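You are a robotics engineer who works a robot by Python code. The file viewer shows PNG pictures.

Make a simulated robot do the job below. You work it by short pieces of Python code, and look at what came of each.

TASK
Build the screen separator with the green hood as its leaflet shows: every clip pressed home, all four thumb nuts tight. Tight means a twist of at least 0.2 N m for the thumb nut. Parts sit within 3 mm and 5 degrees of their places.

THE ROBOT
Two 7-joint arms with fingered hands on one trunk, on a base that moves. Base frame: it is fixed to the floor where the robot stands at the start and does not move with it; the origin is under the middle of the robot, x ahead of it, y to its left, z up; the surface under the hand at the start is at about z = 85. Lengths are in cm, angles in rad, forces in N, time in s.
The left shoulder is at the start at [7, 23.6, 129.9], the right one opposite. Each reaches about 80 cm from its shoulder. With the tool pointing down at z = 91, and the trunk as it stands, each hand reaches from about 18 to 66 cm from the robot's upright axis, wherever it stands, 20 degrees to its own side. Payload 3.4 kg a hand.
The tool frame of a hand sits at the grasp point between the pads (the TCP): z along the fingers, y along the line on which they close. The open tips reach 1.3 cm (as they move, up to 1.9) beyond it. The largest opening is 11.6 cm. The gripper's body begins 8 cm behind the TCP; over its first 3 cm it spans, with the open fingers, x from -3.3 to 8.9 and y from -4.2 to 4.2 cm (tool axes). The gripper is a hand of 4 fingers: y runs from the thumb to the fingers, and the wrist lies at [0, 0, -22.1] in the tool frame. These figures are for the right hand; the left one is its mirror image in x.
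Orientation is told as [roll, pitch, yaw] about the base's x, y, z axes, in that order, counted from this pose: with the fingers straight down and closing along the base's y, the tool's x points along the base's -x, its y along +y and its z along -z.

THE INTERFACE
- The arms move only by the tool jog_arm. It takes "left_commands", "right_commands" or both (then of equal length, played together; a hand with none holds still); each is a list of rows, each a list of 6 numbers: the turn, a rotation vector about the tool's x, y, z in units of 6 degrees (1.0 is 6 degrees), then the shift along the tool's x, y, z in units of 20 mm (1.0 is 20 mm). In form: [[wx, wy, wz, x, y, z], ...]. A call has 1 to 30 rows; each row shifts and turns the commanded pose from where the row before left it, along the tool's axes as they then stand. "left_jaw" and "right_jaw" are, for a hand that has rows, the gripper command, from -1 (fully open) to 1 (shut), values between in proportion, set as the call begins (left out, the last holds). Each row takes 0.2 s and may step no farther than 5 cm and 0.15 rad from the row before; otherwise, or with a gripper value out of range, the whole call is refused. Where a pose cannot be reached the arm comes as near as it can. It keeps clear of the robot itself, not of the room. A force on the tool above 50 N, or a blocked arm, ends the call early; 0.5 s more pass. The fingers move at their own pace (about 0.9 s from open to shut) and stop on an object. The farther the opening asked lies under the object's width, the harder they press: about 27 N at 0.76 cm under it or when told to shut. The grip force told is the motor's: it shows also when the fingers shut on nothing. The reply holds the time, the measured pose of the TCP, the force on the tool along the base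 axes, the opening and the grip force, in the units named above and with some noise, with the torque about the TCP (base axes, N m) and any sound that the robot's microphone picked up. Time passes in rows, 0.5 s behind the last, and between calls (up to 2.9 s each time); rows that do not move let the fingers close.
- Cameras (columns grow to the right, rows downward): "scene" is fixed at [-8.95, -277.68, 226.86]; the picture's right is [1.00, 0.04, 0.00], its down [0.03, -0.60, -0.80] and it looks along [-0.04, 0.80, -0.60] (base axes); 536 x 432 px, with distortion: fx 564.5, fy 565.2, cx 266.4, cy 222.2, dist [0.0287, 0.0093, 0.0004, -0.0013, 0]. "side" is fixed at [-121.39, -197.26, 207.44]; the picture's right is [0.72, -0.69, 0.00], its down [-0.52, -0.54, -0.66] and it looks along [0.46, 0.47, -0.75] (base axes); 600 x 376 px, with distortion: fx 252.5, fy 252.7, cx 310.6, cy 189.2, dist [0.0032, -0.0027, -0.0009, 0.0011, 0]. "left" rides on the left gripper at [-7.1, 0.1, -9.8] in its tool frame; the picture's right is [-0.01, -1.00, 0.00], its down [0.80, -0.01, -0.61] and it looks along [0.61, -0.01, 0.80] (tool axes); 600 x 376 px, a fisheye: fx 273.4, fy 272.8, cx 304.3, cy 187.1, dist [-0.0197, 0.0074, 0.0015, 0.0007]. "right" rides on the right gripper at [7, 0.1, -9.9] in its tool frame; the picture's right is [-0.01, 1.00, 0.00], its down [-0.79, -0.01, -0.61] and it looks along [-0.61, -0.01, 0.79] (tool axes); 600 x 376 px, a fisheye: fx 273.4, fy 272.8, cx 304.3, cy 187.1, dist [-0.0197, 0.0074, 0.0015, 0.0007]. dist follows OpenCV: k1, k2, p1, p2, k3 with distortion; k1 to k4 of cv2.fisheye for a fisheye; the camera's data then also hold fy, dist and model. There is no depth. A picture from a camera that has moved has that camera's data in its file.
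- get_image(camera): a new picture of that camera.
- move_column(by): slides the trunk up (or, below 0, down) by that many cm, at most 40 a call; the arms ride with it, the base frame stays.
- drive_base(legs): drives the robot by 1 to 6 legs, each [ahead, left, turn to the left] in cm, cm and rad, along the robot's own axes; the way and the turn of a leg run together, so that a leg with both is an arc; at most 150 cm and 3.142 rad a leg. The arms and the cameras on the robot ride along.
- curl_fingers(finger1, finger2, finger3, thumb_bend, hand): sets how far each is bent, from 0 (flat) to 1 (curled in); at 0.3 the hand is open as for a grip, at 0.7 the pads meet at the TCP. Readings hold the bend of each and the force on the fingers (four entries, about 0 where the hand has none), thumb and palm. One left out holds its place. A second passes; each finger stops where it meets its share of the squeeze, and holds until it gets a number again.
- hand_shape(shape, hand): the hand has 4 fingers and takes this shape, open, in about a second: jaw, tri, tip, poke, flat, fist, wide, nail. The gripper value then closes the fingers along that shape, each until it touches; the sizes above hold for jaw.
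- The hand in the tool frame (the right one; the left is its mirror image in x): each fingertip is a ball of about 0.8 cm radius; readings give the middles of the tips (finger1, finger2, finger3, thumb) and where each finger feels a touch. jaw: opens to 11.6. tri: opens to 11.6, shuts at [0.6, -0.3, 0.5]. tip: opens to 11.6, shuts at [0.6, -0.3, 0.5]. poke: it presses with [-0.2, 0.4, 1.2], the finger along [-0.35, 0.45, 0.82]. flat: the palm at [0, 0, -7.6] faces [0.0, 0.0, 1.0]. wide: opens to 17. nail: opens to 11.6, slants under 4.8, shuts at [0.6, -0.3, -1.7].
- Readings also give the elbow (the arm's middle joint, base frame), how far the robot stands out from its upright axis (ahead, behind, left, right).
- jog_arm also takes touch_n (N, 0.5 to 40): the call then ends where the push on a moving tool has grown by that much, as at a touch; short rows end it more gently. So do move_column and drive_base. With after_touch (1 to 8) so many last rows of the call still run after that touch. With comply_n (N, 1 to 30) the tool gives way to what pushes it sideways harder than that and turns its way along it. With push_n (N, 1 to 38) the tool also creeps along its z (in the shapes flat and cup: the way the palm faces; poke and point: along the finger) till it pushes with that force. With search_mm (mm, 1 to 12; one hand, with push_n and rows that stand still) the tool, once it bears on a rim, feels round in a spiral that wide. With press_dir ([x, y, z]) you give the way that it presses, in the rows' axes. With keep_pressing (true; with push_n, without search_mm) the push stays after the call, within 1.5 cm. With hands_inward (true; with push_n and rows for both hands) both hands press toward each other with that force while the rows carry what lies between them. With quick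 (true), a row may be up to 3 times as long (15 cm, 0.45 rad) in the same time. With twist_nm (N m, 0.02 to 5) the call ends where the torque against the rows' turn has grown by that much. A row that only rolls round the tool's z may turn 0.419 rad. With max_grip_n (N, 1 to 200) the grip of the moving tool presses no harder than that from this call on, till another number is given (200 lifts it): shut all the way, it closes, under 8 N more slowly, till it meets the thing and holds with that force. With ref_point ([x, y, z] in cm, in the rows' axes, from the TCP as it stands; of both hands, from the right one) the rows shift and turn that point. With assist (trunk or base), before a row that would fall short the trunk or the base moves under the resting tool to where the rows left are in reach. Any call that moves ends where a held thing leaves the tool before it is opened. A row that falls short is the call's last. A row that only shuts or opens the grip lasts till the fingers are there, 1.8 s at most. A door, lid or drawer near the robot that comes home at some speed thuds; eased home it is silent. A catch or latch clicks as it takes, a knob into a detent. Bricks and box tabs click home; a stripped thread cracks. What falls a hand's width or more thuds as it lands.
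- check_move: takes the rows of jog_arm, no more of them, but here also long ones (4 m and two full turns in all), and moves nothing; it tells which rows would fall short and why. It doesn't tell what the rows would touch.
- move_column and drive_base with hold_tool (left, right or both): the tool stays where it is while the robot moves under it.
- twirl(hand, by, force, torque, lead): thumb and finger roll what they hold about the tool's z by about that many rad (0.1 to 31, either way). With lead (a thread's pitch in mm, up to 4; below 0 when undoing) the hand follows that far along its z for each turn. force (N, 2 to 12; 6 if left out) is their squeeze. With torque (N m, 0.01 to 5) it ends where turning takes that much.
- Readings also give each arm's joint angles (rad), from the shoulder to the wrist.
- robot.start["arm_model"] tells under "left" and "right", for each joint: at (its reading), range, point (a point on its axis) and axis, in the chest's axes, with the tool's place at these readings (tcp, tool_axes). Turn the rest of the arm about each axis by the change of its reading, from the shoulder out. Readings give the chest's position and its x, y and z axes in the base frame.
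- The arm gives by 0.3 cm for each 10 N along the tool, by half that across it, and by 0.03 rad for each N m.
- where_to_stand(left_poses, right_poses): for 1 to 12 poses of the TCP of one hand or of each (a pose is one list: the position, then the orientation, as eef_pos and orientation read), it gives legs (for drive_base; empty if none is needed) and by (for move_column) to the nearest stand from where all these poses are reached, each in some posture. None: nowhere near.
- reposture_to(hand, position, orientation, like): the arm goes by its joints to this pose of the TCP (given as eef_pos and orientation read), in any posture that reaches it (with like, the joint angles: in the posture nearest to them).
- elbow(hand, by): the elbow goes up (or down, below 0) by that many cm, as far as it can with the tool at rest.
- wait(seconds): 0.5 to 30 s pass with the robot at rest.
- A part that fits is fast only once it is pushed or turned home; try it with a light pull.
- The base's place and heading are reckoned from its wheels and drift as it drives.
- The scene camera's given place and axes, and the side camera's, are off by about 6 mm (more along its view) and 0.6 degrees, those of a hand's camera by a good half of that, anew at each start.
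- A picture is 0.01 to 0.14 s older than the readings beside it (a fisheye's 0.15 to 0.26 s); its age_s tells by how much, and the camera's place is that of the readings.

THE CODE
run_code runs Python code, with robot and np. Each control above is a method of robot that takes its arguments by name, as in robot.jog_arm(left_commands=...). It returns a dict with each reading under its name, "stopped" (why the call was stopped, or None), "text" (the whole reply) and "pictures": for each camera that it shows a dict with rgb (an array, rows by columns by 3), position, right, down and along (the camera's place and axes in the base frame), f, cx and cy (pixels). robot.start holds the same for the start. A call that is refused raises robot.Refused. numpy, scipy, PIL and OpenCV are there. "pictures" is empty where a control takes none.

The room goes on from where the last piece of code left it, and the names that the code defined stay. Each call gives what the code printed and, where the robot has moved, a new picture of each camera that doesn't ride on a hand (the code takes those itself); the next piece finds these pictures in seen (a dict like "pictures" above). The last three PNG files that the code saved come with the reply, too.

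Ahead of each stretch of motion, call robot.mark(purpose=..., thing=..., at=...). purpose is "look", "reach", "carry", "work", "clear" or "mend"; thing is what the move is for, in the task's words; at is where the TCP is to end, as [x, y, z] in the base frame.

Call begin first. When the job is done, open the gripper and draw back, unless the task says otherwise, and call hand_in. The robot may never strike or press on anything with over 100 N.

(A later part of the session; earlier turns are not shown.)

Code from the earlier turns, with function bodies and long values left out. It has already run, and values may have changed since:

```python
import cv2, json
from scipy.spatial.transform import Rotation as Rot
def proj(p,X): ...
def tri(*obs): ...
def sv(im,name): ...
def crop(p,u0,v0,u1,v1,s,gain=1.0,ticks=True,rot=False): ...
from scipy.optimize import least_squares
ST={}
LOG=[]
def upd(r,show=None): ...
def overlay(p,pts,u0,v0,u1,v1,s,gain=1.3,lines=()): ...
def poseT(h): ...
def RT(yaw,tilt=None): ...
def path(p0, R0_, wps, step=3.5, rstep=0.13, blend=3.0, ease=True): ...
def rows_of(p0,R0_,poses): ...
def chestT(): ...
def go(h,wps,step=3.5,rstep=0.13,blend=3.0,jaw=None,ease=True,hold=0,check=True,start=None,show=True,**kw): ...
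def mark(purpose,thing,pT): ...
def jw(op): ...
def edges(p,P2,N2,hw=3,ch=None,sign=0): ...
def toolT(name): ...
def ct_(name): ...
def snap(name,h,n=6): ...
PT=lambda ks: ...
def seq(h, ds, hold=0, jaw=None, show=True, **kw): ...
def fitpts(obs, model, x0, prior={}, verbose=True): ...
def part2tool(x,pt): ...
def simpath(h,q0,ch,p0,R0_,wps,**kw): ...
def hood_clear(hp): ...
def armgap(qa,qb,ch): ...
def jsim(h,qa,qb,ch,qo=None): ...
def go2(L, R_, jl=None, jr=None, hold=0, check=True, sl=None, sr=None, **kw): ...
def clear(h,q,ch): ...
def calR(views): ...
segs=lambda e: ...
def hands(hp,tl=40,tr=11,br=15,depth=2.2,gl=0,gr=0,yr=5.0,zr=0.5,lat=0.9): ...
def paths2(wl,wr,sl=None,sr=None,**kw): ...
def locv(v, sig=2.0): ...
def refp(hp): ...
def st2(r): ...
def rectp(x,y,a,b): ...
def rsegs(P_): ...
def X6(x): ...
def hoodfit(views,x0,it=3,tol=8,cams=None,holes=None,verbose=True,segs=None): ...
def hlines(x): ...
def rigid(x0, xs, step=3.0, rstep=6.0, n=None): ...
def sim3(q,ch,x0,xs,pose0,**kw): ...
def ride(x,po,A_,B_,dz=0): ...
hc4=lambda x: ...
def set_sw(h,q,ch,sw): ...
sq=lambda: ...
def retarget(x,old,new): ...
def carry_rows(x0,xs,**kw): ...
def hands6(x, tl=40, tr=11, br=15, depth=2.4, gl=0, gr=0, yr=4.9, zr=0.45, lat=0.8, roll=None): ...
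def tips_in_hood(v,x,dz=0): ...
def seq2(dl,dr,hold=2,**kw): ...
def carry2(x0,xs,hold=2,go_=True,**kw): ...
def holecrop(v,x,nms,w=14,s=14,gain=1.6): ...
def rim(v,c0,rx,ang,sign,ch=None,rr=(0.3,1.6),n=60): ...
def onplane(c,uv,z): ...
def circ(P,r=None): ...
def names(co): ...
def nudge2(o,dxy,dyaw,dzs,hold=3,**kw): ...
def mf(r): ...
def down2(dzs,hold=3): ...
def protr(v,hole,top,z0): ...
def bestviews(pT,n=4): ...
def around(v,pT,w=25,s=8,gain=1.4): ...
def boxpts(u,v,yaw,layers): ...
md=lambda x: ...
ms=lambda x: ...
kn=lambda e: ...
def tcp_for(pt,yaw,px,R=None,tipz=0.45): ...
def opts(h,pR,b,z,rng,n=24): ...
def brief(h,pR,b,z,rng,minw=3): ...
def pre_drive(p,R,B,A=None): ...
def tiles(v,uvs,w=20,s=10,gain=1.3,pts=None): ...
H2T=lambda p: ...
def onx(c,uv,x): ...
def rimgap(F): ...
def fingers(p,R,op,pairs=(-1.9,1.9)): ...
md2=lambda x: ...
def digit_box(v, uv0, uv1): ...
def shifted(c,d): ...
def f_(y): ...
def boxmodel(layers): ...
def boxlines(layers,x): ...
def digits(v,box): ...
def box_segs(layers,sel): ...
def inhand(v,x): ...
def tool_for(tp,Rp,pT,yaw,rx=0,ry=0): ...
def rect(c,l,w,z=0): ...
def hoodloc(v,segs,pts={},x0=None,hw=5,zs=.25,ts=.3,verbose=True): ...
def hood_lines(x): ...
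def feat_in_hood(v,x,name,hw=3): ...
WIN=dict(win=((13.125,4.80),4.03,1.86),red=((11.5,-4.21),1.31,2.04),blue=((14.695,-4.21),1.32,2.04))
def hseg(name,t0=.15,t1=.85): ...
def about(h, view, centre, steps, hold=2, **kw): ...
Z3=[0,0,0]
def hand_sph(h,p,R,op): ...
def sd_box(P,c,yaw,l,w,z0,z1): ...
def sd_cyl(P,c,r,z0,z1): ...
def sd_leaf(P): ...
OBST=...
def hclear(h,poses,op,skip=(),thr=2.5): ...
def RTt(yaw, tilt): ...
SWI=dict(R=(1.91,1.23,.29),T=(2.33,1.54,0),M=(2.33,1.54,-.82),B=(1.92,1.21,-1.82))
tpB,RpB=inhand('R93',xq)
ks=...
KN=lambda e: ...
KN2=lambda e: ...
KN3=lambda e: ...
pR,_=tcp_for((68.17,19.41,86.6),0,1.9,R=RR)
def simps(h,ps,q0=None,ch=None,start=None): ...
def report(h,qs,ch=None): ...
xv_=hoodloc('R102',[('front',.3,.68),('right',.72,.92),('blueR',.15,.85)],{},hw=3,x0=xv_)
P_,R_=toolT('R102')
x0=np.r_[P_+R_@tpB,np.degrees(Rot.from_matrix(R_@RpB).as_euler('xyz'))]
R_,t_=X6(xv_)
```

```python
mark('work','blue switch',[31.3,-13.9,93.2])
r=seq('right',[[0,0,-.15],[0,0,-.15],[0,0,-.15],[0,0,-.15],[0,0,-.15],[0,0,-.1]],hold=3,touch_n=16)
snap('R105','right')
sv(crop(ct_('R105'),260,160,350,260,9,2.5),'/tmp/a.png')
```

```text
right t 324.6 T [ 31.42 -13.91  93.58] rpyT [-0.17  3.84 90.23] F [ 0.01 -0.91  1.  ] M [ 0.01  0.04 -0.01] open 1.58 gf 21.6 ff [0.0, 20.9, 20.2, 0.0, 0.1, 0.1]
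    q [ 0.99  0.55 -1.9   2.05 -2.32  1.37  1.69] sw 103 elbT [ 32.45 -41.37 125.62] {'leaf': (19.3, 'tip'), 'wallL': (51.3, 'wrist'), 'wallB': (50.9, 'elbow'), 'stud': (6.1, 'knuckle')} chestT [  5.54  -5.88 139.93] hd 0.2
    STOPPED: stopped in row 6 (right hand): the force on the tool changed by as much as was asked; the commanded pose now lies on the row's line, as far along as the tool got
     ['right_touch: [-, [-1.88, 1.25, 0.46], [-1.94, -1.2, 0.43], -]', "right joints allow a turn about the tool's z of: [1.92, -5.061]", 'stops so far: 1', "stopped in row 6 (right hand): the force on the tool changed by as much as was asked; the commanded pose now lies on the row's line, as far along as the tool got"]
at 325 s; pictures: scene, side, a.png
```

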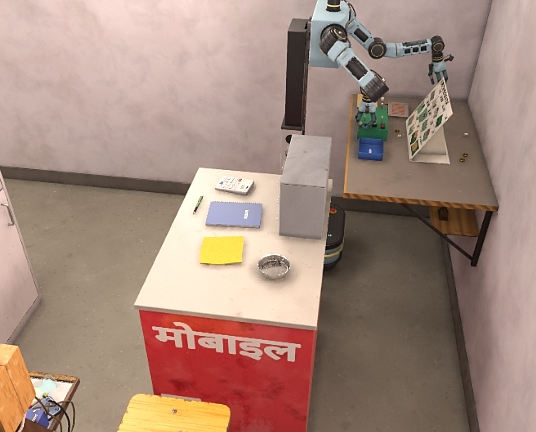

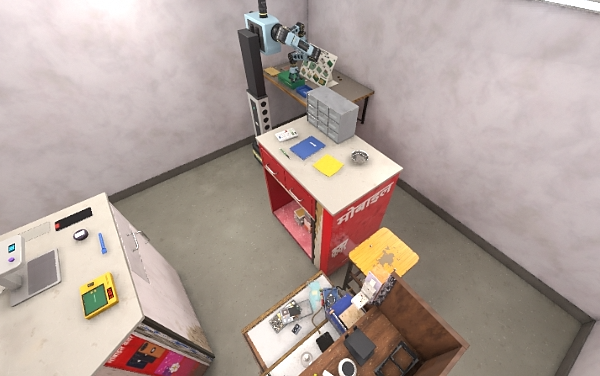

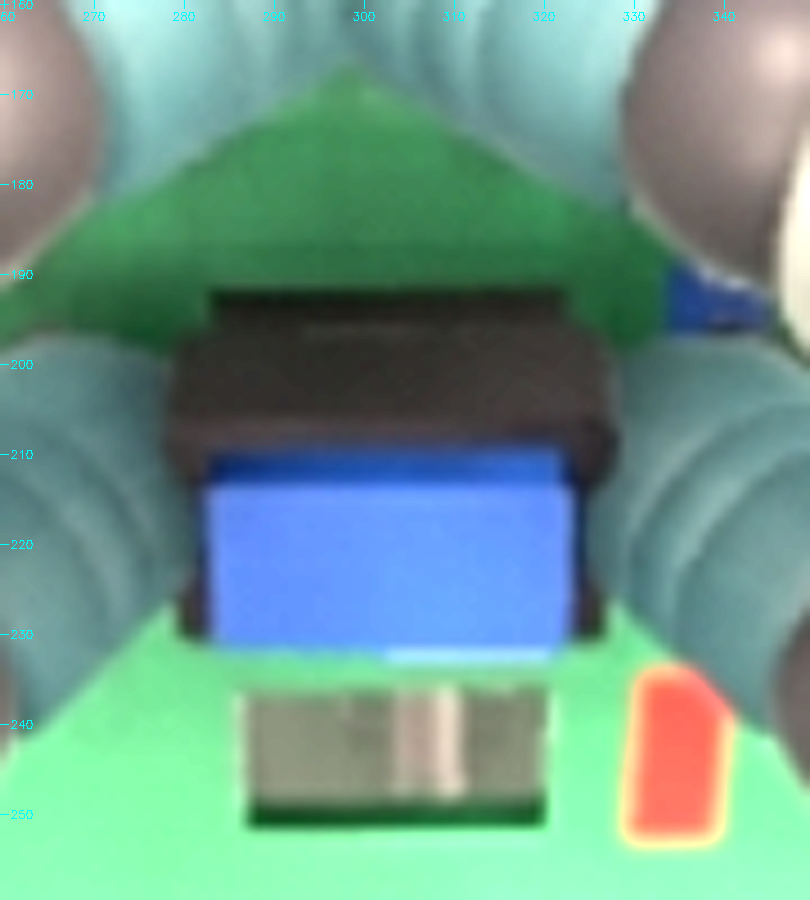

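```python
r=seq('right',[[0,0,-.3],[0,0,-.3],[0,0,-.25],[0,0,-.2],[0,0,-.2],[0,0,-.15]],hold=3,touch_n=28)
snap('R106','right')
sv(crop(ct_('R106'),260,160,350,260,9,2.5),'/tmp/a.png')
```

```text
right t 326.2 T [ 31.34 -14.05  93.45] rpyT [-0.06  3.5  90.41] F [-0.76 -0.4   2.  ] M [0.05 0.06 0.05] open 1.63 gf 22.8 ff [0.1, 23.3, 21.0, 0.1, 0.0, 0.1]
    q [ 0.99  0.56 -1.89  2.05 -2.32  1.36  1.68] sw 104 elbT [ 32.49 -41.21 125.72] {'leaf': (19.3, 'tip'), 'wallL': (51.5, 'wrist'), 'wallB': (51.0, 'elbow'), 'stud': (6.1, 'knuckle')} chestT [  5.57  -5.87 139.9 ] hd 0.2
    STOPPED: stopped in row 6 (right hand): the force on the tool changed by as much as was asked; the commanded pose now lies on the row's line, as far along as the tool got
     ['right_touch: [-, [-1.92, 1.13, 0.45], [-1.84, -1.21, 0.29], -]', "right joints allow a turn about the tool's z of: [1.92, -5.061]", 'stops so far: 1', "stopped in row 6 (right hand): the force on the tool changed by as much as was asked; the commanded pose now lies on the row's line, as far along as the tool got"]
at 327 s; pictures: scene, side, a.png
```

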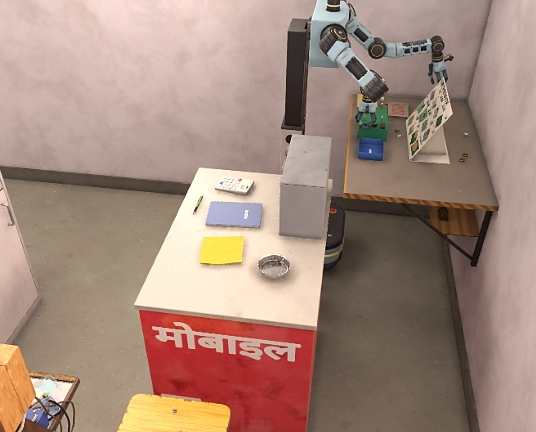

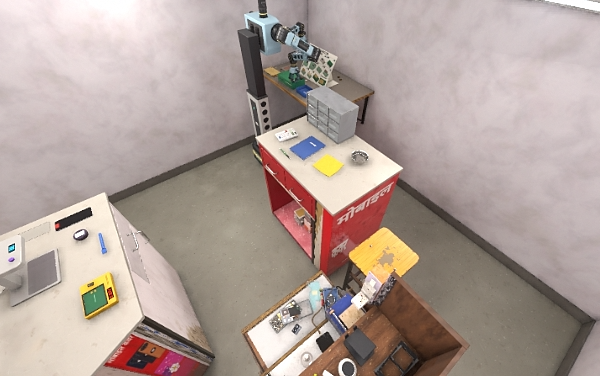

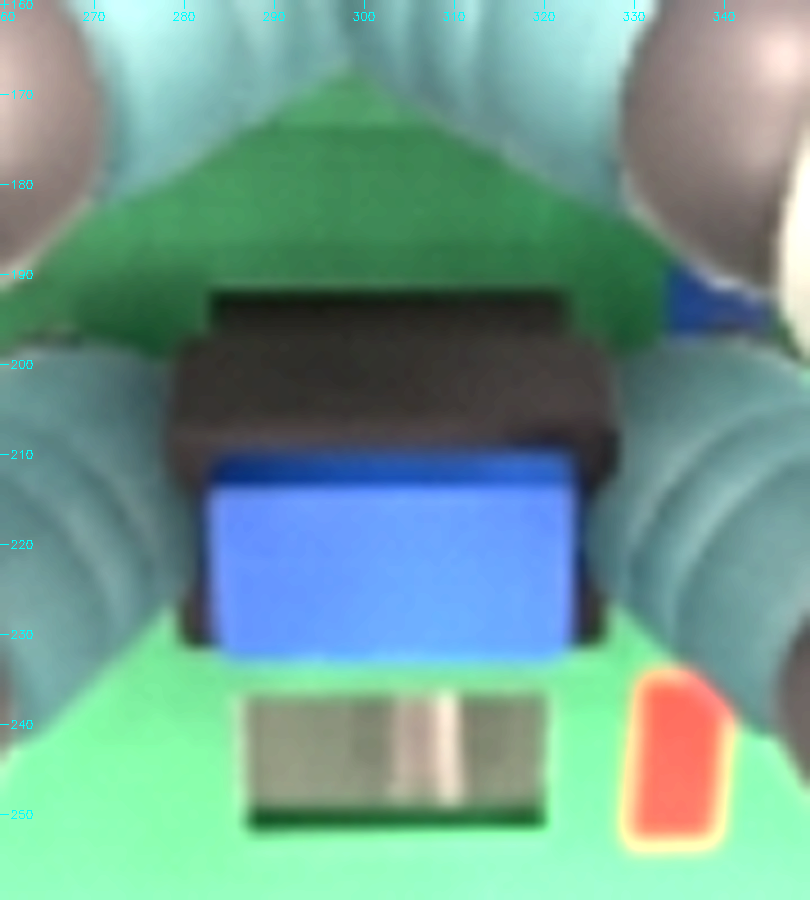

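```python
print(bestviews((32.2,-10,89),30))
for i,L_ in enumerate(LOG):
    if 'heard' in L_: print(i,L_['time'],L_['heard'])
```

```text
[(12.7, 'L21', [301, 159]), (12.7, 'L22', [302, 160]), (12.7, 'L23', [302, 162]), (12.7, 'L26', [300, 163]), (12.9, 'L24', [301, 160]), (13.0, 'L25', [303, 159]), (14.1, 'L11', [434, 215]), (14.1, 'L12', [433, 215]), (14.1, 'L13', [433, 215]), (14.1, 'L20', [304, 148]), (14.2, 'L10', [432, 215]), (14.7, 'R77', [305, 239]), (14.8, 'R76', [304, 237]), (14.9, 'L9', [427, 200]), (14.9, 'R75', [310, 229]), (15.3, 'R73', [328, 226]), (15.3, 'R74', [328, 226]), (15.8, 'R72', [328, 221]), (17.1, 'L99', [366, 146]), (17.2, 'L98', [362, 144]), (18.1, 'R104', [292, 200]), (18.1, 'R105', [292, 199]), (18.1, 'R106', [290, 200]), (18.3, 'R71', [333, 193]), (18.4, 'R102', [290, 193]), (18.4, 'R103', [292, 194]), (18.5, 'R91', [427, 143]), (18.6, 'L100', [359, 132]), (18.7, 'L97', [357, 133]), (18.7, 'R70', [336, 194])]
14 31.3 snap
46 103.8 snap
133 273.5 snap
149 312.6 snap
at 327 s; pictures: none, as the robot has not moved
```

```python
def hole_down(c_,l_,w_,zs=(0,-1)): return [[p+[0,0,z_] for p in rect(c_,l_,w_)] for z_ in zs]
ln=hole_down(*WIN['blue'],zs=(-1.05,))+hole_down(*WIN['red'],zs=(-1.05,))
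def aroundl(v,pT,w,s,lines,gain=1.6):
    c=ct_(v); uv=np.round(proj(c,np.array(pT,float))).astype(int); u0=int(np.clip(uv[0]-w,0,600-2*w)); v0=int(np.clip(uv[1]-w,0,376-2*w))
    im=overlay(c,PT(['kBL','kBR','kFL','kFR']),u0,v0,u0+2*w,v0+2*w,s,gain,lines=lines); cv2.putText(im,v,(im.shape[1]-50,im.shape[0]-8),0,0.6,(255,255,0),2); return im
vs=[x[1] for x in bestviews((32.2,-10,89),200) if x[1][0]=='L' and 26<=int(x[1][1:])<=42]; print(vs)
sv(np.vstack([np.hstack([aroundl(v_,(32.2,-10,88),75,5,ln) for v_ in ('L26','L27')]),np.hstack([aroundl(v_,(32.2,-10,88),47,8,ln)[:750,:750] for v_ in ('L37','L41')])]),'/tmp/a.png')
```

```text
['L26', 'L33', 'L27', 'L32', 'L42']
at 327 s; pictures: a.png
```

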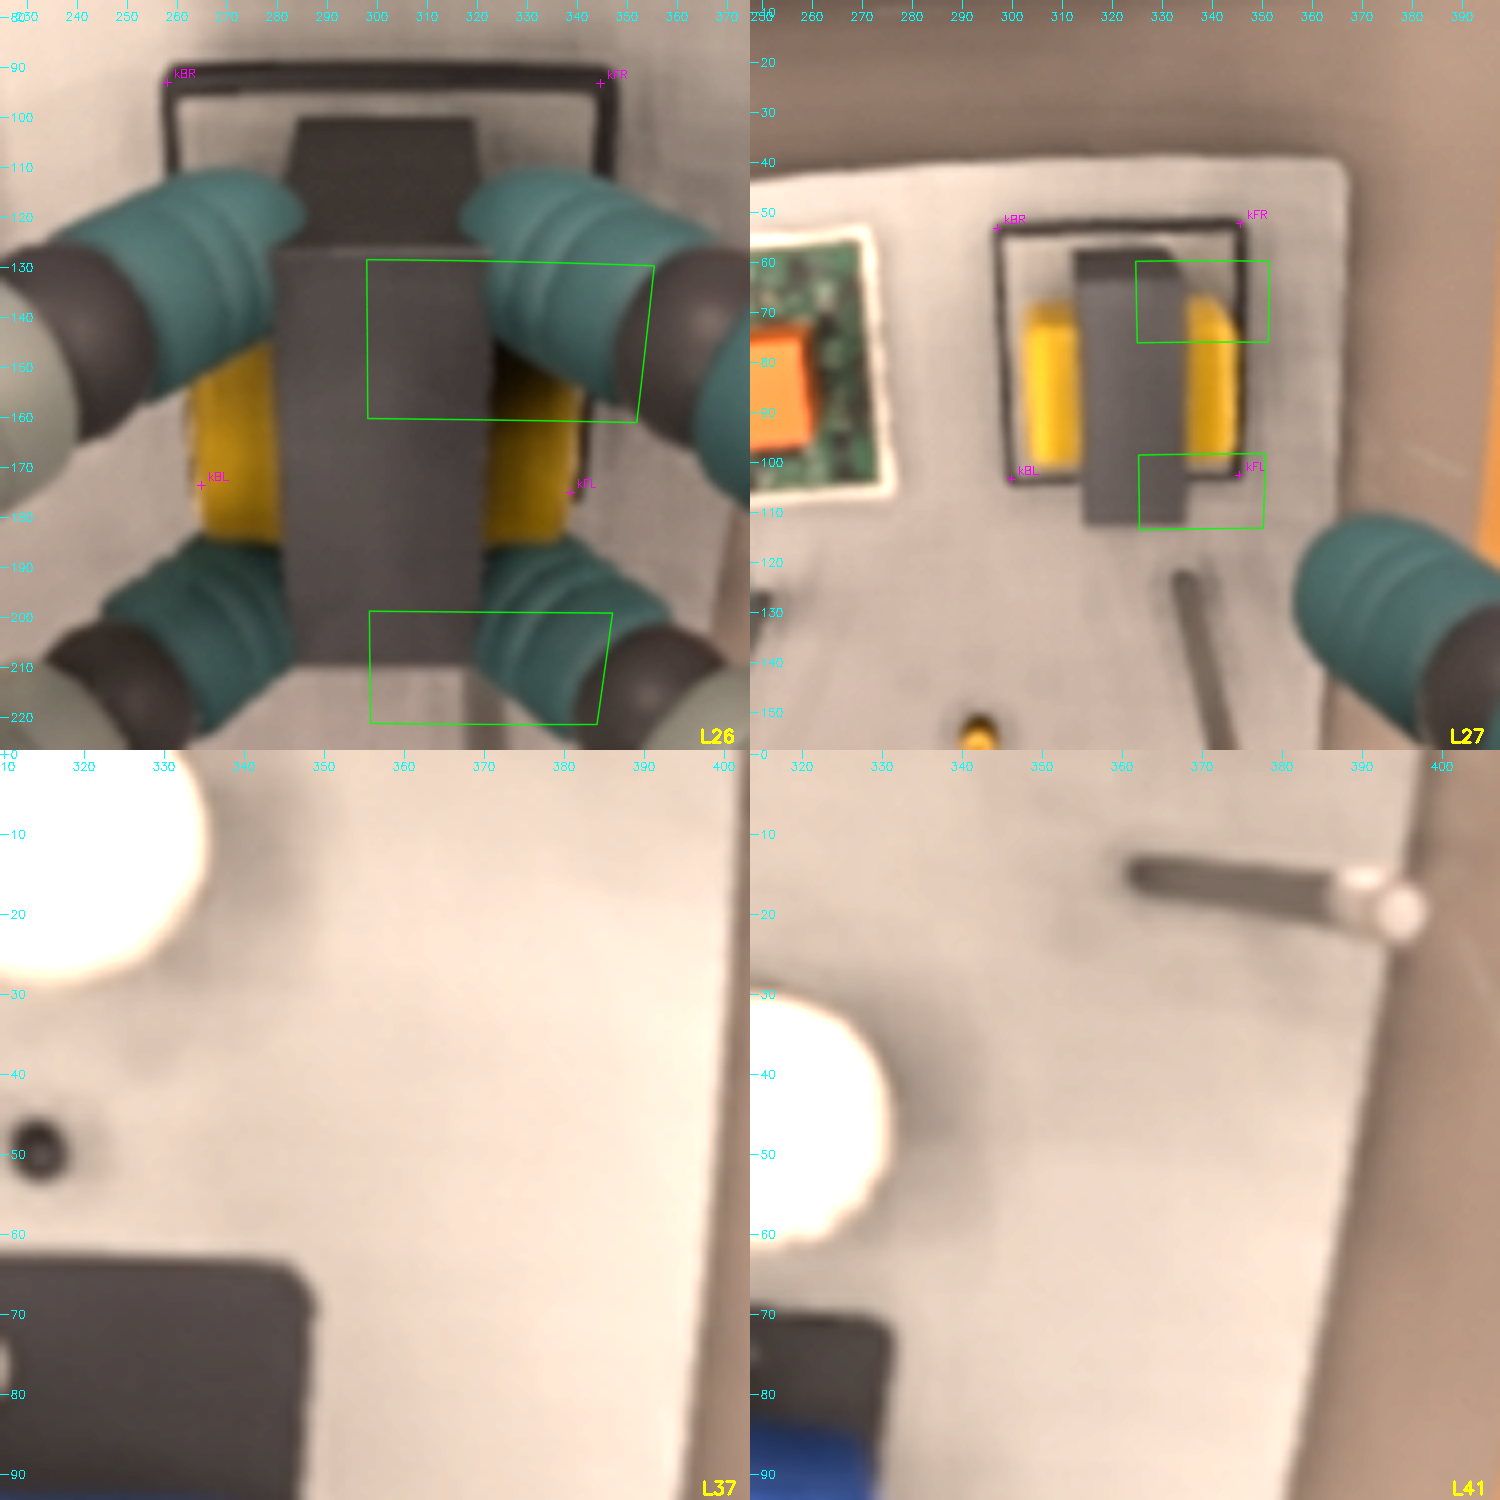

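```python
print(tri((ct_('L26'),(283.5,210)),(ct_('L27'),(314.3,112.7))),tri((ct_('L26'),(279.3,126.5)),(ct_('L27'),(313,63.3))))
for i in list(range(9,16))+list(range(22,31))+list(range(42,48)):
    L_=LOG[i]; print(i,L_['time'],L_['left_eef_pos'][2],L_['left_force'],L_.get('left_mean force'),L_.get('heard'),(L_['stopped'] or '')[:20])
for i in range(len(LOG)-6,len(LOG)):
    L_=LOG[i]; print(i,L_['time'],L_['right_eef_pos'],L_['right_force'],L_['right_fingertips'])
xv_=hoodloc('R106',[('front',.3,.62),('right',.76,.92),('blueR',.15,.85),'redL','redF','redB','redR'],{},hw=3,x0=xv_)
o_=[('Mc',(279.3,197)),('Md',(326.6,196.6)),('Tc',(278,207.5)),('Td',(328.3,207.2)),('Rc',(282.8,213.6)),('Rd',(323.5,213.4)),('Rb',(284.2,233)),('Ra',(322.6,232.7)),('Tb',(279.6,231.4)),('Ta',(326.8,231.1))]
P_,R_=toolT('R106'); x0=np.r_[P_+R_@tpB,0,0,0.4]; R_,t_=X6(xv_); hc=R_@[14.695,-4.21,0]+t_
for pri in ({4:(0,1)},{4:(0,1),1:(hc[1],.04)}):
    xq=fitpts([(ct_('R106'),k_,uv) for k_,uv in o_],boxmodel(SWI),x0,prior=pri); print('above hood',xq[2]-hc[2],hc, 'tip bottom',(P_+toolT('R106')[1]@[-1.9,0,.39])[2]-.78-hc[2])
```

```text
(array([33.04, -7.77, 89.79]), [0.053415438011385, 0.05341543801139245]) (array([ 33.06, -12.12,  89.56]), [0.02931632389013714, 0.029316323890132185])
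9 20.7 117.04 [-0.2, -0.5, -1.1] None None 
10 23.5 97.96 [0.4, -0.3, -1.1] None None 
11 25.7 89.0 [-0.2, 0.7, -0.6] None None 
12 28.3 87.99 [0.3, 1.8, 1.4] None None stopped in row 9 (le
13 29.6 87.89 [2.1, 4.2, 13.6] [0.88, 3.87, 10.91] None 
14 31.3 87.86 [0.3, 0.9, 6.8] [0.76, 1.48, 7.79] snap 
15 32.7 87.92 [0.7, -0.5, -0.6] [1.28, -0.63, -1.21] None 
22 46.4 88.74 [0.2, 0.9, 0.8] [-0.21, -0.04, 0.44] None 
23 49.5 118.59 [-0.9, -0.5, -2.3] None None 
24 52.0 118.45 [0.4, 0.1, -1.9] None None 
25 55.5 100.4 [-0.7, 0.2, -2.5] None None 
26 56.9 90.81 [-0.5, 1.2, -2.3] None None 
27 59.5 89.62 [-2.3, 0.2, -1.2] None None stopped in row 11 (l
28 61.5 89.65 [-0.6, 1.3, 14.7] [-0.43, 1.11, 12.61] None 
29 62.9 89.63 [-0.3, 1.9, 20.7] [0.13, 1.72, 19.37] None 
30 65.1 89.6 [3.2, 3.4, 29.5] [2.84, 3.18, 29.58] None 
42 94.1 118.58 [-0.3, 0.1, -0.7] None None 
43 96.6 118.58 [0.0, -0.5, 0.2] None None 
44 99.7 100.0 [-0.1, 0.1, 0.2] None None 
45 101.2 90.55 [0.2, 0.3, -0.7] [0.72, -0.39, -0.9] None 
46 103.8 89.07 [-0.2, 0.3, 0.1] None snap stopped in row 10 (l
47 104.7 89.11 [0.1, 1.3, -4.2] [-0.39, 0.54, -2.88] None 
150 318.4 [29.15, -16.52, 95.09] [0.0, -0.5, 0.3] [[1.99, 0.33, -0.02], [-1.84, 1.69, 0.36], [-1.89, -1.66, 0.41], [1.9, -0.75, 0.07]]
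151 319.4 [29.31, -16.59, 94.18] [-0.1, 0.0, 0.0] [[1.99, 0.33, -0.02], [-1.84, 1.69, 0.36], [-1.89, -1.66, 0.41], [1.9, -0.75, 0.07]]
152 320.7 [29.28, -16.64, 94.19] [0.1, 0.2, 2.3] [[1.99, 0.33, -0.02], [-1.84, 1.69, 0.36], [-1.89, -1.66, 0.41], [1.9, -0.75, 0.07]]
153 322.9 [29.31, -16.78, 93.6] [0.4, -0.1, 2.6] [[1.99, 0.33, -0.02], [-1.84, 1.69, 0.36], [-1.89, -1.66, 0.41], [1.9, -0.75, 0.07]]
154 324.6 [29.31, -16.78, 93.58] [-0.1, -0.9, 1.0] [[1.99, 0.33, -0.02], [-1.84, 1.69, 0.36], [-1.89, -1.66, 0.41], [1.9, -0.75, 0.07]]
155 326.2 [29.21, -16.9, 93.45] [-0.8, -0.3, 2.0] [[1.99, 0.33, -0.02], [-1.91, 1.69, 0.36], [-1.92, -1.67, 0.3], [1.9, -0.75, 0.07]]
R106 hood [35.41, 2.69, 91.97, 0.08, 0.09, -89.41] d [0.04, -0.0, -0.06, 0.08, 0.09, 0.39] seg [-0.0, -0.1, 0.2, -0.2, -0.3, 0.3, -0.1] pts []
x [31.337, -12.125, 93.457, 0.039, -0.224, 0.226] 
sd [0.007, 0.045, 0.054, 0.826, 0.623, 0.528] 
res [0.0, 0.1, 0.1, 0.1, 0.2, -0.2, -0.3, -0.2, -0.3, 0.2, 0.3, 0.1, -0.4, 0.1, 0.2, 0.1, 0.5, -0.1, -0.3, -0.1, -0.1]
above hood 1.510902171114651 [ 31.35 -12.05  91.95] tip bottom 0.2854755439203416
x [31.337, -12.084, 93.409, 0.188, -0.206, 0.247] 
sd [0.007, 0.033, 0.04, 0.826, 0.627, 0.538] 
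res [0.1, 0.2, 0.0, 0.2, 0.3, -0.2, -0.4, -0.2, -0.2, 0.2, 0.2, 0.1, -0.3, 0.0, 0.1, 0.0, 0.6, -0.1, -0.4, -0.1, -0.1, -0.3]
above hood 1.4628855314791025 [ 31.35 -12.05  91.95] tip bottom 0.2854755439203416
at 327 s; pictures: none, as the robot has not moved
```

```python
p_,Rh=poseT('right')
rows=[[0]*6]+rows_of(p_,Rh,[(p_+[0,0,.3],Rh),(p_+[0,0,1.1],Rh),(p_+[0,0,1.85],Rh)])+[[0]*6]*2
r=upd(robot.jog_arm(right_commands=rows,right_jaw=jw(2.85)),'right')
snap('R107','right')
sv(crop(ct_('R107'),200,130,400,280,6,1.8),'/tmp/a.png')
```

```text
right t 330.6 T [ 31.23 -14.04  95.2 ] rpyT [-0.11  4.13 90.29] F [0.28 1.04 0.1 ] M [ 0.   -0.01 -0.01] open 2.76 gf 0.1 ff [0.0, 0.0, 0.0, 0.0, 0.1, 0.0]
    q [ 1.01  0.56 -1.87  2.1  -2.3   1.41  1.7 ] sw 104 elbT [ 32.55 -41.65 126.24] {'leaf': (20.0, 'tip'), 'wallL': (51.3, 'wrist'), 'wallB': (50.7, 'elbow'), 'stud': (6.7, 'knuckle')} chestT [  5.56  -5.89 139.94] hd 0.2
     ['left_mean force: [0.3, 0.5, 0.12]', 'right_mean force: [-0.35, -0.31, 0.11]', "right joints allow a turn about the tool's z of: [1.92, -5.061]", 'stops so far: 1']
at 331 s; pictures: scene, side, a.png
```

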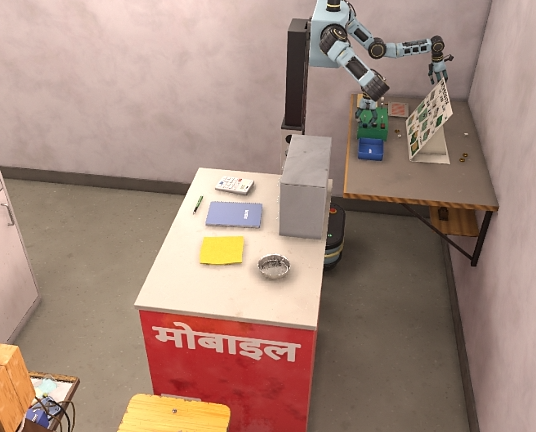

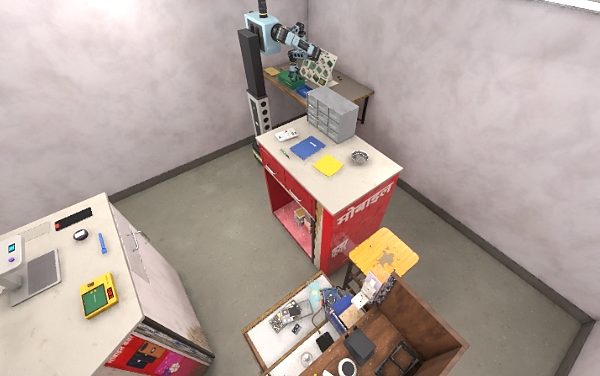

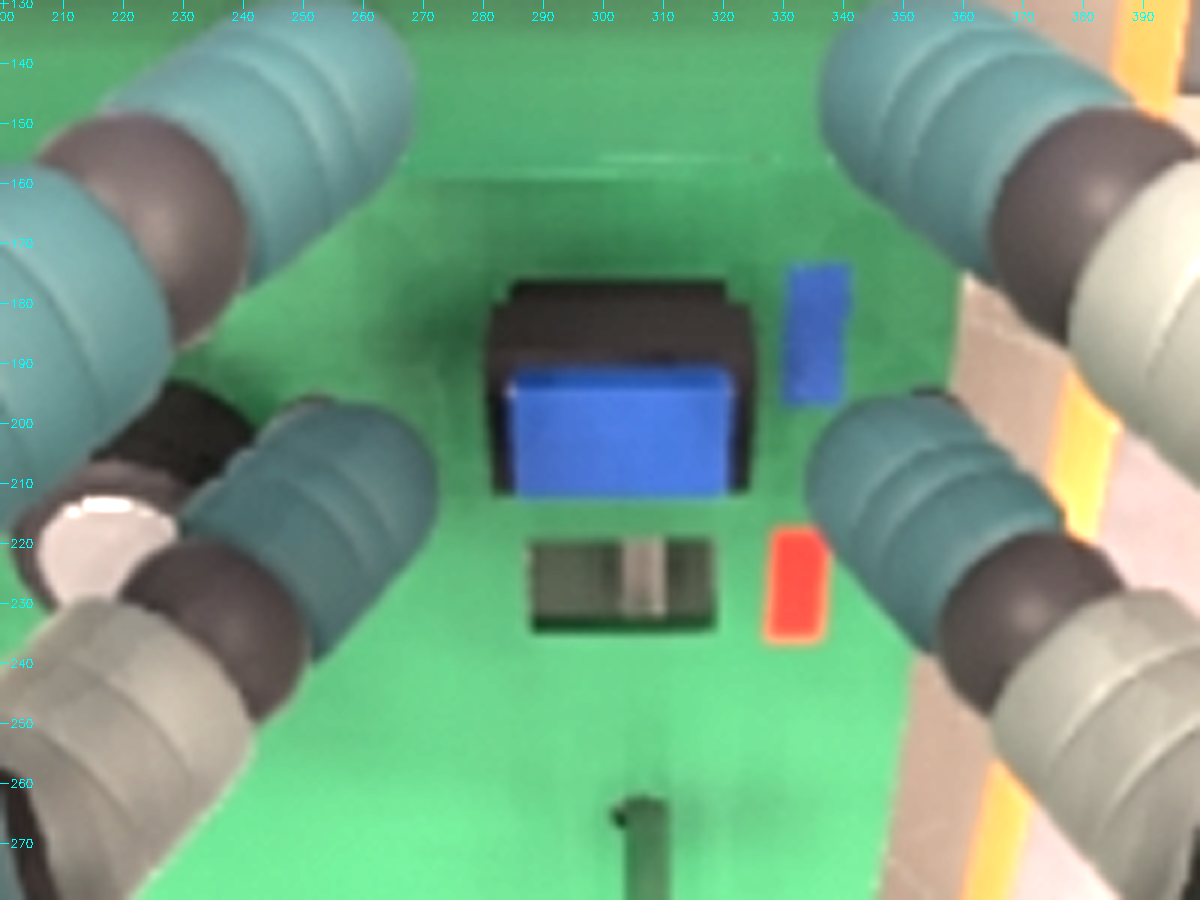

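```python
r=seq('right',[[.03,.1,.15],[0,0,0]],hold=1,jaw=1.0,max_grip_n=14,show=False)
print(ST['right_fingertips'],poseT('right')[0])
r=seq('right',[[0,0,-.25],[0,0,-.25],[0,0,-.25],[0,0,-.2],[0,0,-.2],[0,0,-.15]],hold=3)
snap('R108','right')
sv(crop(ct_('R108'),200,130,400,280,6,1.8),'/tmp/a.png')
```

```text
[[1.9, 0.87, 0.52], [-1.93, 0.74, 0.48], [-1.96, -0.98, 0.55], [1.91, -0.47, 0.47]] [ 31.39 -13.94  95.33]
right t 333.7 T [ 31.25 -13.83  94.62] rpyT [ 0.    3.61 90.41] F [-2.63 -1.53 14.9 ] M [0.29 0.07 0.08] open 0.01 gf 14.0 ff [0.0, 0.1, 0.1, 0.0, 0.0, 0.0]
    q [ 1.    0.56 -1.88  2.08 -2.31  1.39  1.68] sw 104 elbT [ 32.3  -41.78 125.81] {'leaf': (20.0, 'tip'), 'wallL': (51.2, 'wrist'), 'wallB': (51.2, 'elbow'), 'stud': (6.4, 'knuckle')} chestT [  5.3   -5.8  139.92] hd 0.2
     ['left_mean force: [-0.11, 0.01, -0.18]', 'right_mean force: [-2.84, -0.39, 14.73]', "right joints allow a turn about the tool's z of: [1.92, -5.061]", 'heard: snap', 'stops so far: 1']
at 334 s; pictures: scene, side, a.png
```

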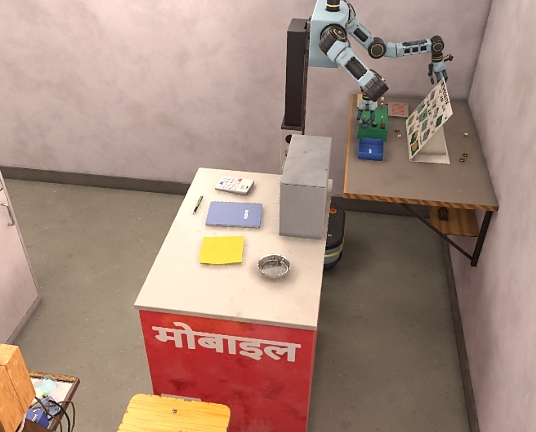

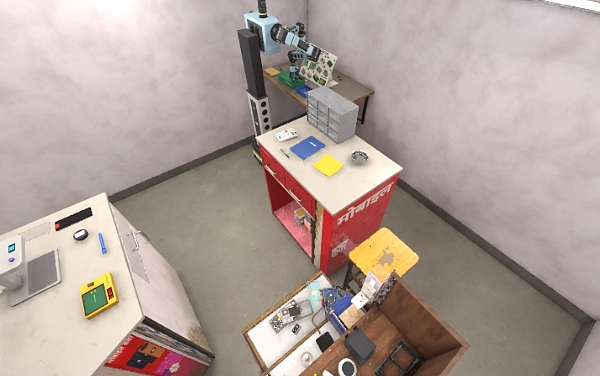

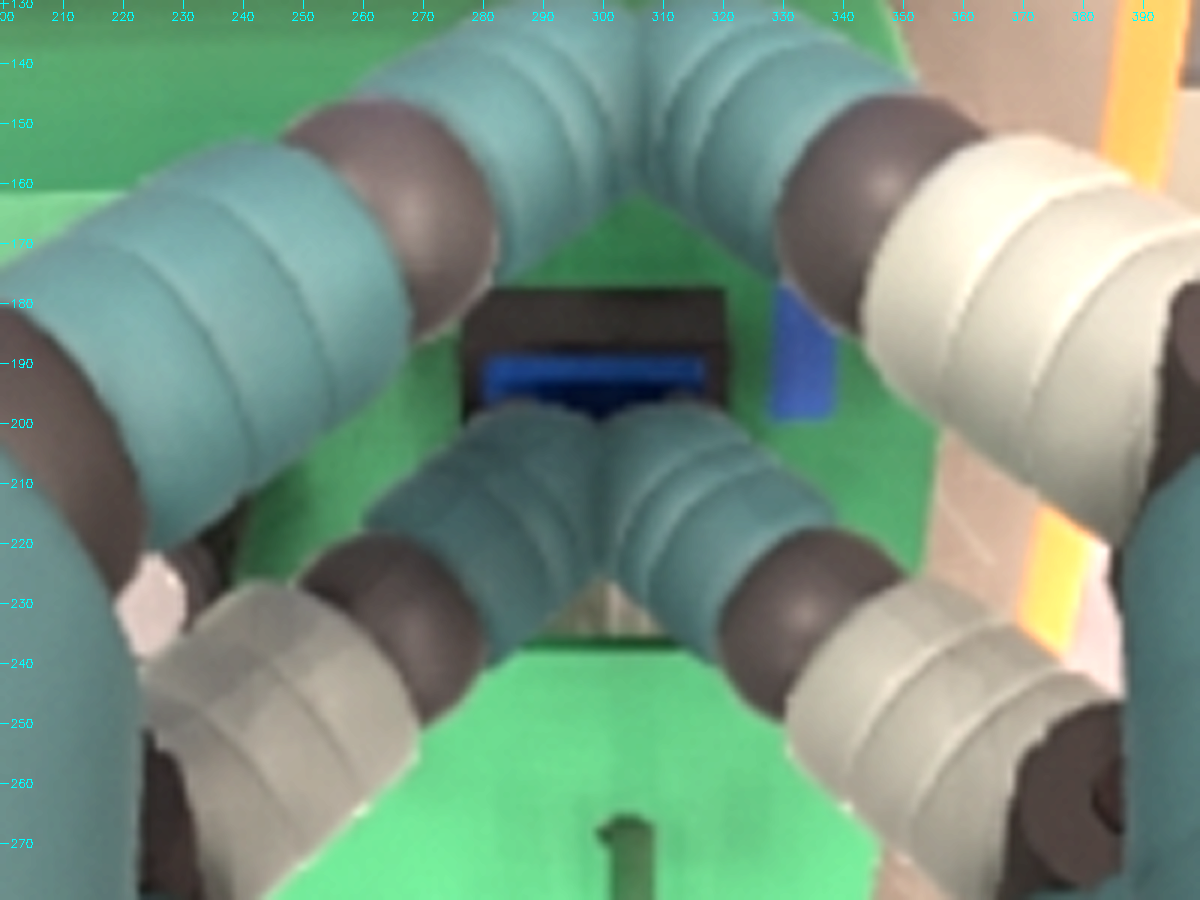

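```python
OBST['blue']=('b',H2T([14.695,-4.21,0]),0.2,2.33,1.54,92,93.15)
RA=RT(178); pA,_=tcp_for((49.65,-7.04,86.0),0,1.9,R=RA); print(pA,hclear('right',[(pA+[0,0,d_],RA) for d_ in range(0,16)],2.8,skip=['spA']))
p_,Rh=poseT('right'); wp=[(p_+[0,0,3.2],Rh),(np.array([39,-12,101]),RT(130)),(pA+[0,0,15.5],RA)]
ps_=path(p_,Rh,wp,step=3.2,blend=2); print(hclear('right',ps_[1:],2.8)); qr=simps('right',ps_); report('right',qr)
c0=chestT(); ch1=(c0[0],c0[1],c0[2]-12,c0[3]); q2=simpath('right',qr[-1],ch1,pA+[0,0,3.5],RA,[(pA,RA)])
print(min(armgap(np.array(ST['left_joint angles']),q_,c0) for q_ in qr))
mark('reach','spacer',pA)
r=go('right',wp,step=3.2,blend=2,jaw=jw(2.8))
mark('reach','red switch',pR)
r=upd(robot.move_column(by=-12)); r=upd(robot.wait(seconds=.5)); st2(r)
snap('L109','left'); snap('R109','right')
sv(overlay(ct_('L109'),PT(ks),100,40,550,340,3,1.3,lines=boxlines(SWI,[68.17,19.41,86.91,0,0,-62.3])[:1]),'/tmp/a.png'); sv(overlay(ct_('R109'),PT(ks),100,40,550,340,3,1.2),'/tmp/b.png')
```

```text
[47.75 -6.97 86.45] {'leaf': 1.98, 'table': 0.12, 'hood': 1.57, 'nutA': 1.51}
{}
right [1.34, 0.3, -1.79, 1.58, -1.81, 1.29, -0.2] sw 89 {'wallL': (42.8, 'knuckle'), 'leaf': (9.5, 'cam')} margin 0.36 j4 minq2 0.30 minq4 1.58
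  q [ 1.28  0.27 -1.82  1.5  -1.85  1.23 -0.21] sw 89 {'leaf': (1.6, 'cam'), 'wallL': (42.8, 'knuckle'), 'wallB': (31.0, 'cam'), 'stud': (3.3, 'hand')} maxq4 1.50 err 0.3
(18.1, 'fore', 'wrist')
right t 337.5 T [ 47.96  -6.83 101.32] rpyT [  0.69  -0.23 177.84] F [-0.43  0.25  0.1 ] M [0.02 0.01 0.01] open 2.65 gf 0.0 ff [0.0, 0.0, 0.0, 0.0, 0.1, 0.1]
    q [ 1.32  0.28 -1.79  1.56 -1.81  1.3  -0.19] sw 89 elbT [ 38.3  -33.68 132.61] {'leaf': (9.0, 'cam'), 'wallL': (42.5, 'knuckle'), 'wallB': (30.7, 'cam'), 'stud': (7.6, 'tip')} chestT [  5.66  -5.62 140.04] hd 0.2
     ["right joints allow a turn about the tool's z of: [3.316, -2.793]", 'stops so far: 1']
left t 340.1 T [68.56 23.99 91.25] rpyT [ -0.11 -14.61  27.61] F [0.51 0.77 0.1 ] M [-0.03 -0.    0.03] open 3.16 gf 0.0 ff [0.0, 0.1, 0.0, 0.1, 0.0, 0.1]
    q [ 0.75  0.01  0.12  1.01 -0.17 -1.52  1.94] sw -175 elbT [ 32.86  18.65 110.09] {'leaf': (6.5, 'hand'), 'wallL': (12.1, 'knuckle'), 'wallB': (14.0, 'cam'), 'stud': (10.0, 'elbow')} chestT [  5.64  -5.79 128.09] hd 0.2
right t 340.1 T [47.95 -7.01 89.25] rpyT [  0.69  -0.23 177.84] F [-0.17  0.58  0.4 ] M [ 0.01  0.01 -0.03] open 2.65 gf 0.0 ff [0.1, 0.0, 0.1, 0.0, 0.0, 0.1]
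    q [ 1.33  0.28 -1.8   1.56 -1.81  1.29 -0.19] sw 88 elbT [ 38.18 -34.27 120.9 ] {'leaf': (2.9, 'cam'), 'wallL': (42.7, 'knuckle'), 'wallB': (30.7, 'cam'), 'stud': (4.4, 'hand')} chestT [  5.64  -5.79 128.09] hd 0.2
     ['left_mean force: [-0.56, -0.11, -0.22]', 'right_mean force: [0.08, -0.14, -0.1]', 'stops so far: 1']
   left [[-1.94, 2.32, 0.5], [1.83, 2.43, 0.36], [1.9, -2.25, 0.53], [-1.89, -2.47, 0.41]]
   right [[1.81, 2.15, 0.5], [-1.91, 2.16, 0.5], [-1.9, -2.2, 0.54], [1.86, -2.22, 0.49]]
at 340 s; pictures: scene, side, a.png, b.png
```

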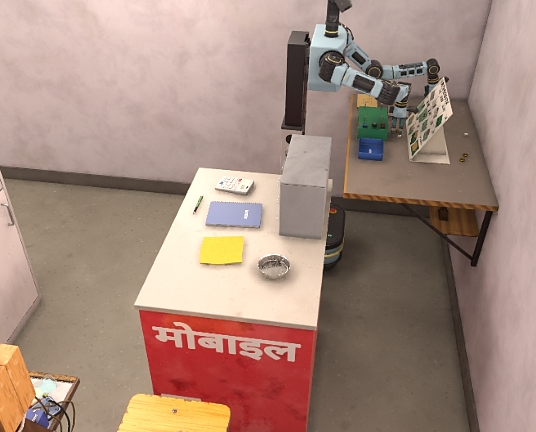

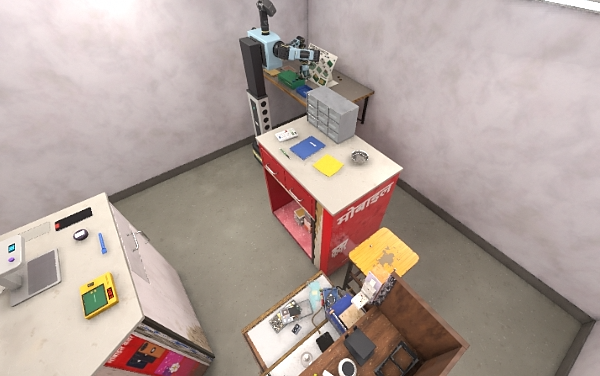

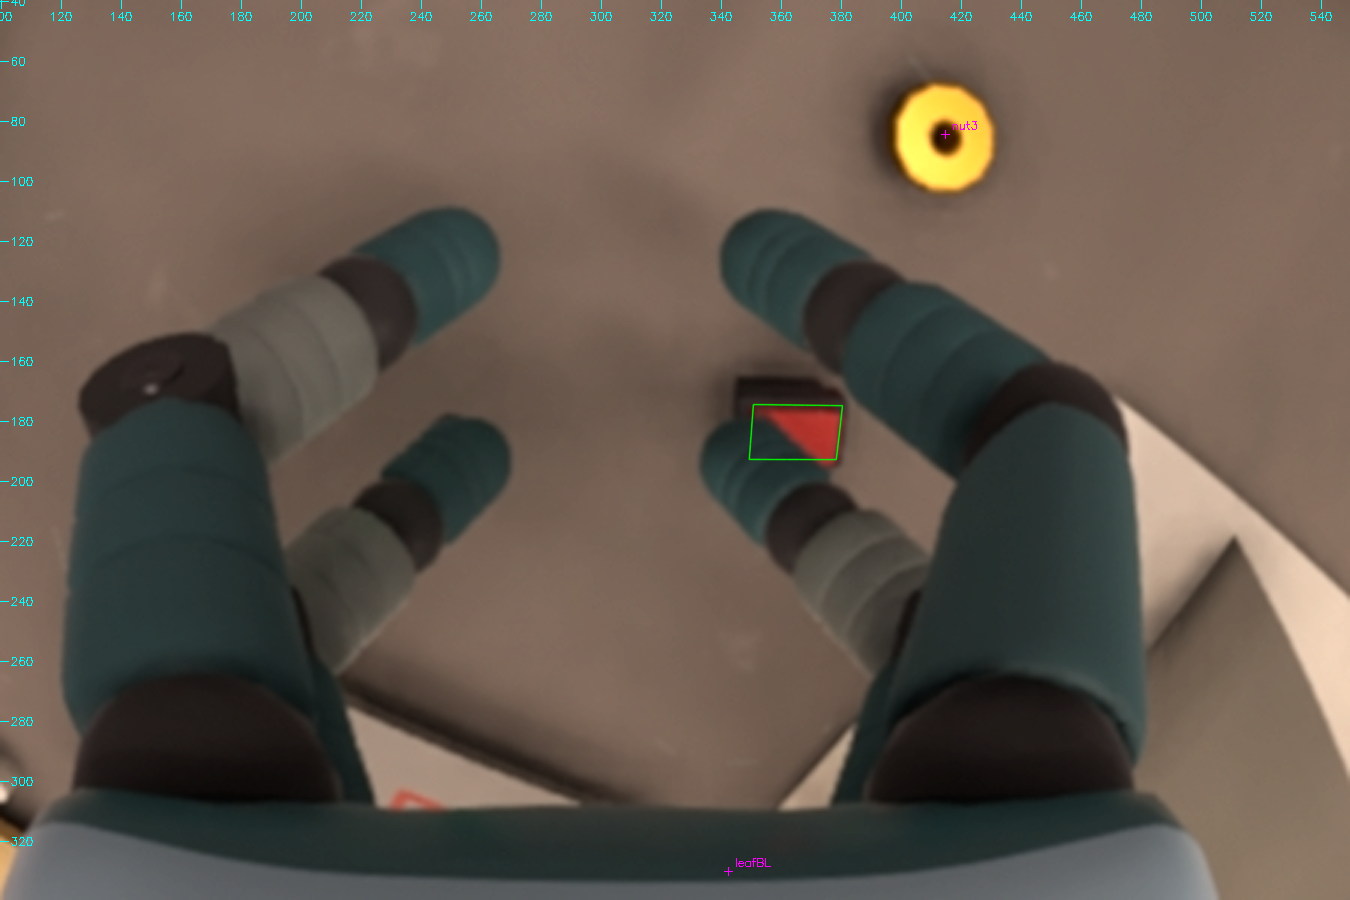

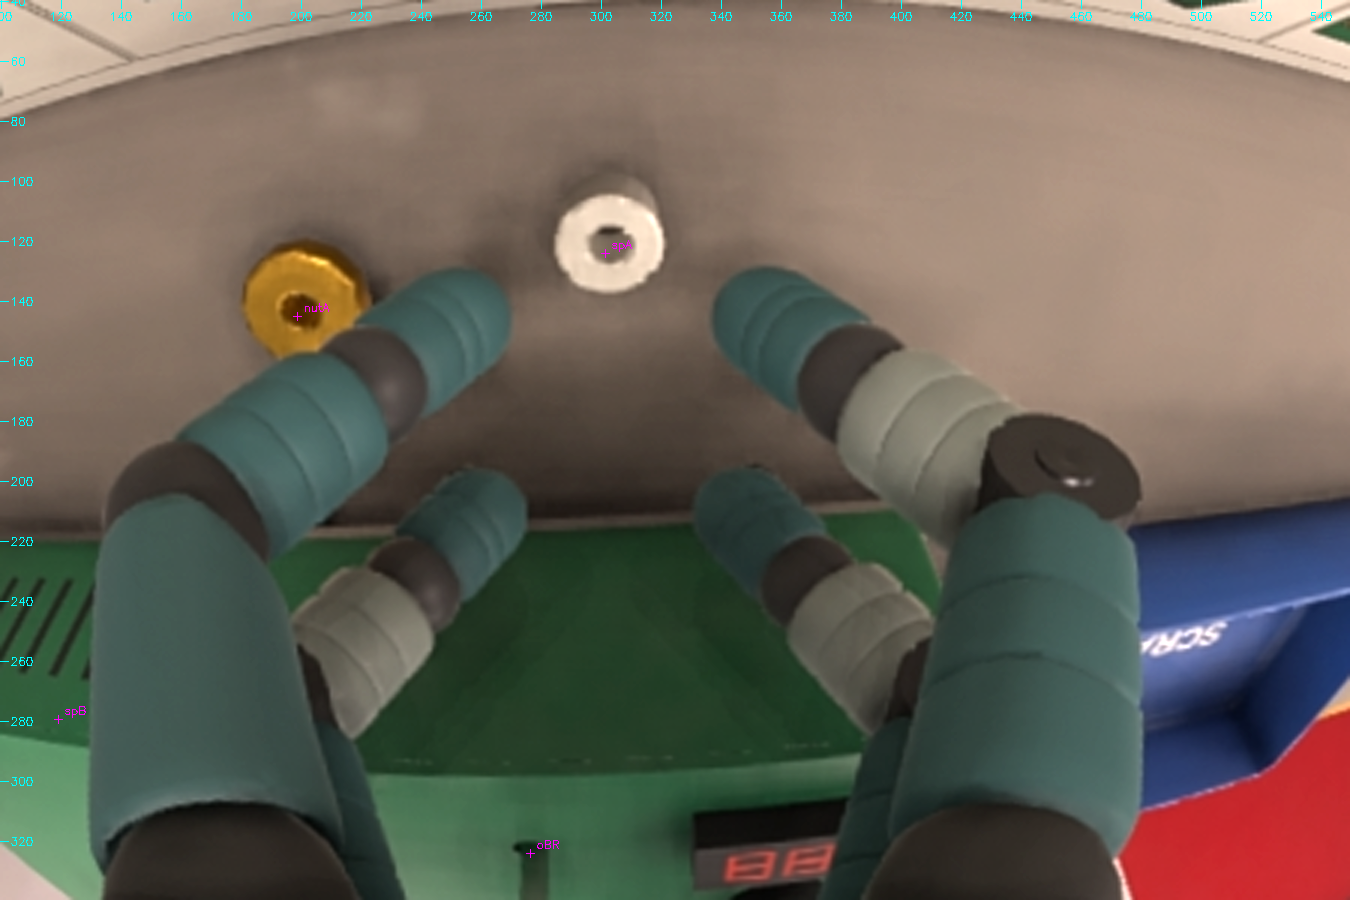

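```python
def ring_fit(v,c0,z,r0,a0=0,a1=360,n=24,hw=4,free_r=True):
    c=ct_(v); y=np.r_[c0[0],c0[1],r0]
    for it in range(3):
        t=np.radians(np.linspace(a0,a1,n,endpoint=False)); X=np.c_[y[0]+y[2]*np.cos(t),y[1]+y[2]*np.sin(t),np.full(n,z)]; P2=proj(c,X); d=proj(c,X+.01*np.c_[-np.sin(t),np.cos(t),0*t])-P2; d/=np.linalg.norm(d,axis=1)[:,None]
        E,m=edges(c,P2,np.c_[d[:,1],-d[:,0]],hw if it==0 else 2); P=np.array([onplane(c,e,z) for e in E])
        s=least_squares(lambda w:np.hypot(P[:,0]-w[0],P[:,1]-w[1])-(w[2] if free_r else r0),y,loss='soft_l1',f_scale=.02); y=s.x
    return y,P
ya,_=ring_fit('R109',onplane(ct_('R109'),(303,121),86.28),86.28,1.0); yh,_=ring_fit('R109',ya,86.28,.38,hw=2); print('spacer',ya.round(3),yh.round(3),toolT('R109')[0])
yn,Pn=ring_fit('L109',onplane(ct_('L109'),(415,85.5),85.75),85.75,1.2,n=72); print('nut3',yn.round(3),np.hypot(Pn[:,0]-yn[0],Pn[:,1]-yn[1]).round(2).tolist())
sv(np.hstack([crop(ct_('R109'),172,110,232,170,12,1.3),crop(ct_('L109'),385,55,445,115,12,.9)]),'/tmp/a.png')
print(bestviews((48.66,-1.22,85.6),12))
```

```text
spacer [49.8  -7.12  0.89] [49.8  -7.14  0.35] [47.91 -7.   89.3 ]
nut3 [75.3  19.42  1.16] [1.14, 1.15, 1.16, 1.17, 1.16, 1.14, 1.14, 1.15, 1.16, 1.17, 1.16, 1.14, 1.14, 1.16, 1.16, 1.18, 1.16, 1.16, 1.15, 1.15, 1.16, 1.17, 1.16, 1.14, 1.14, 1.15, 1.16, 1.16, 1.16, 1.16, 1.15, 1.16, 1.17, 1.18, 1.19, 1.18, 1.17, 1.15, 1.16, 1.16, 1.15, 1.14, 1.13, 1.13, 1.14, 1.15, 1.16, 1.15, 1.14, 1.15, 1.16, 1.17, 1.17, 1.16, 1.16, 1.16, 1.18, 1.18, 1.16, 1.15, 1.15, 1.15, 1.16, 1.17, 1.16, 1.15, 1.14, 1.16, 1.17, 1.17, 1.16, 1.14]
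[(16.0, 'R109', [200, 143]), (18.6, 'L40', [73, 49]), (18.7, 'L39', [74, 47]), (19.5, 'L38', [85, 40]), (20.1, 'R93', [166, 257]), (21.7, 'L33', [482, 151]), (21.7, 'R92', [178, 232]), (23.5, 'L11', [181, 261]), (23.5, 'L12', [180, 260]), (23.5, 'L13', [180, 261]), (23.7, 'L10', [181, 260]), (24.2, 'L9', [186, 250])]
at 340 s; pictures: a.png
```

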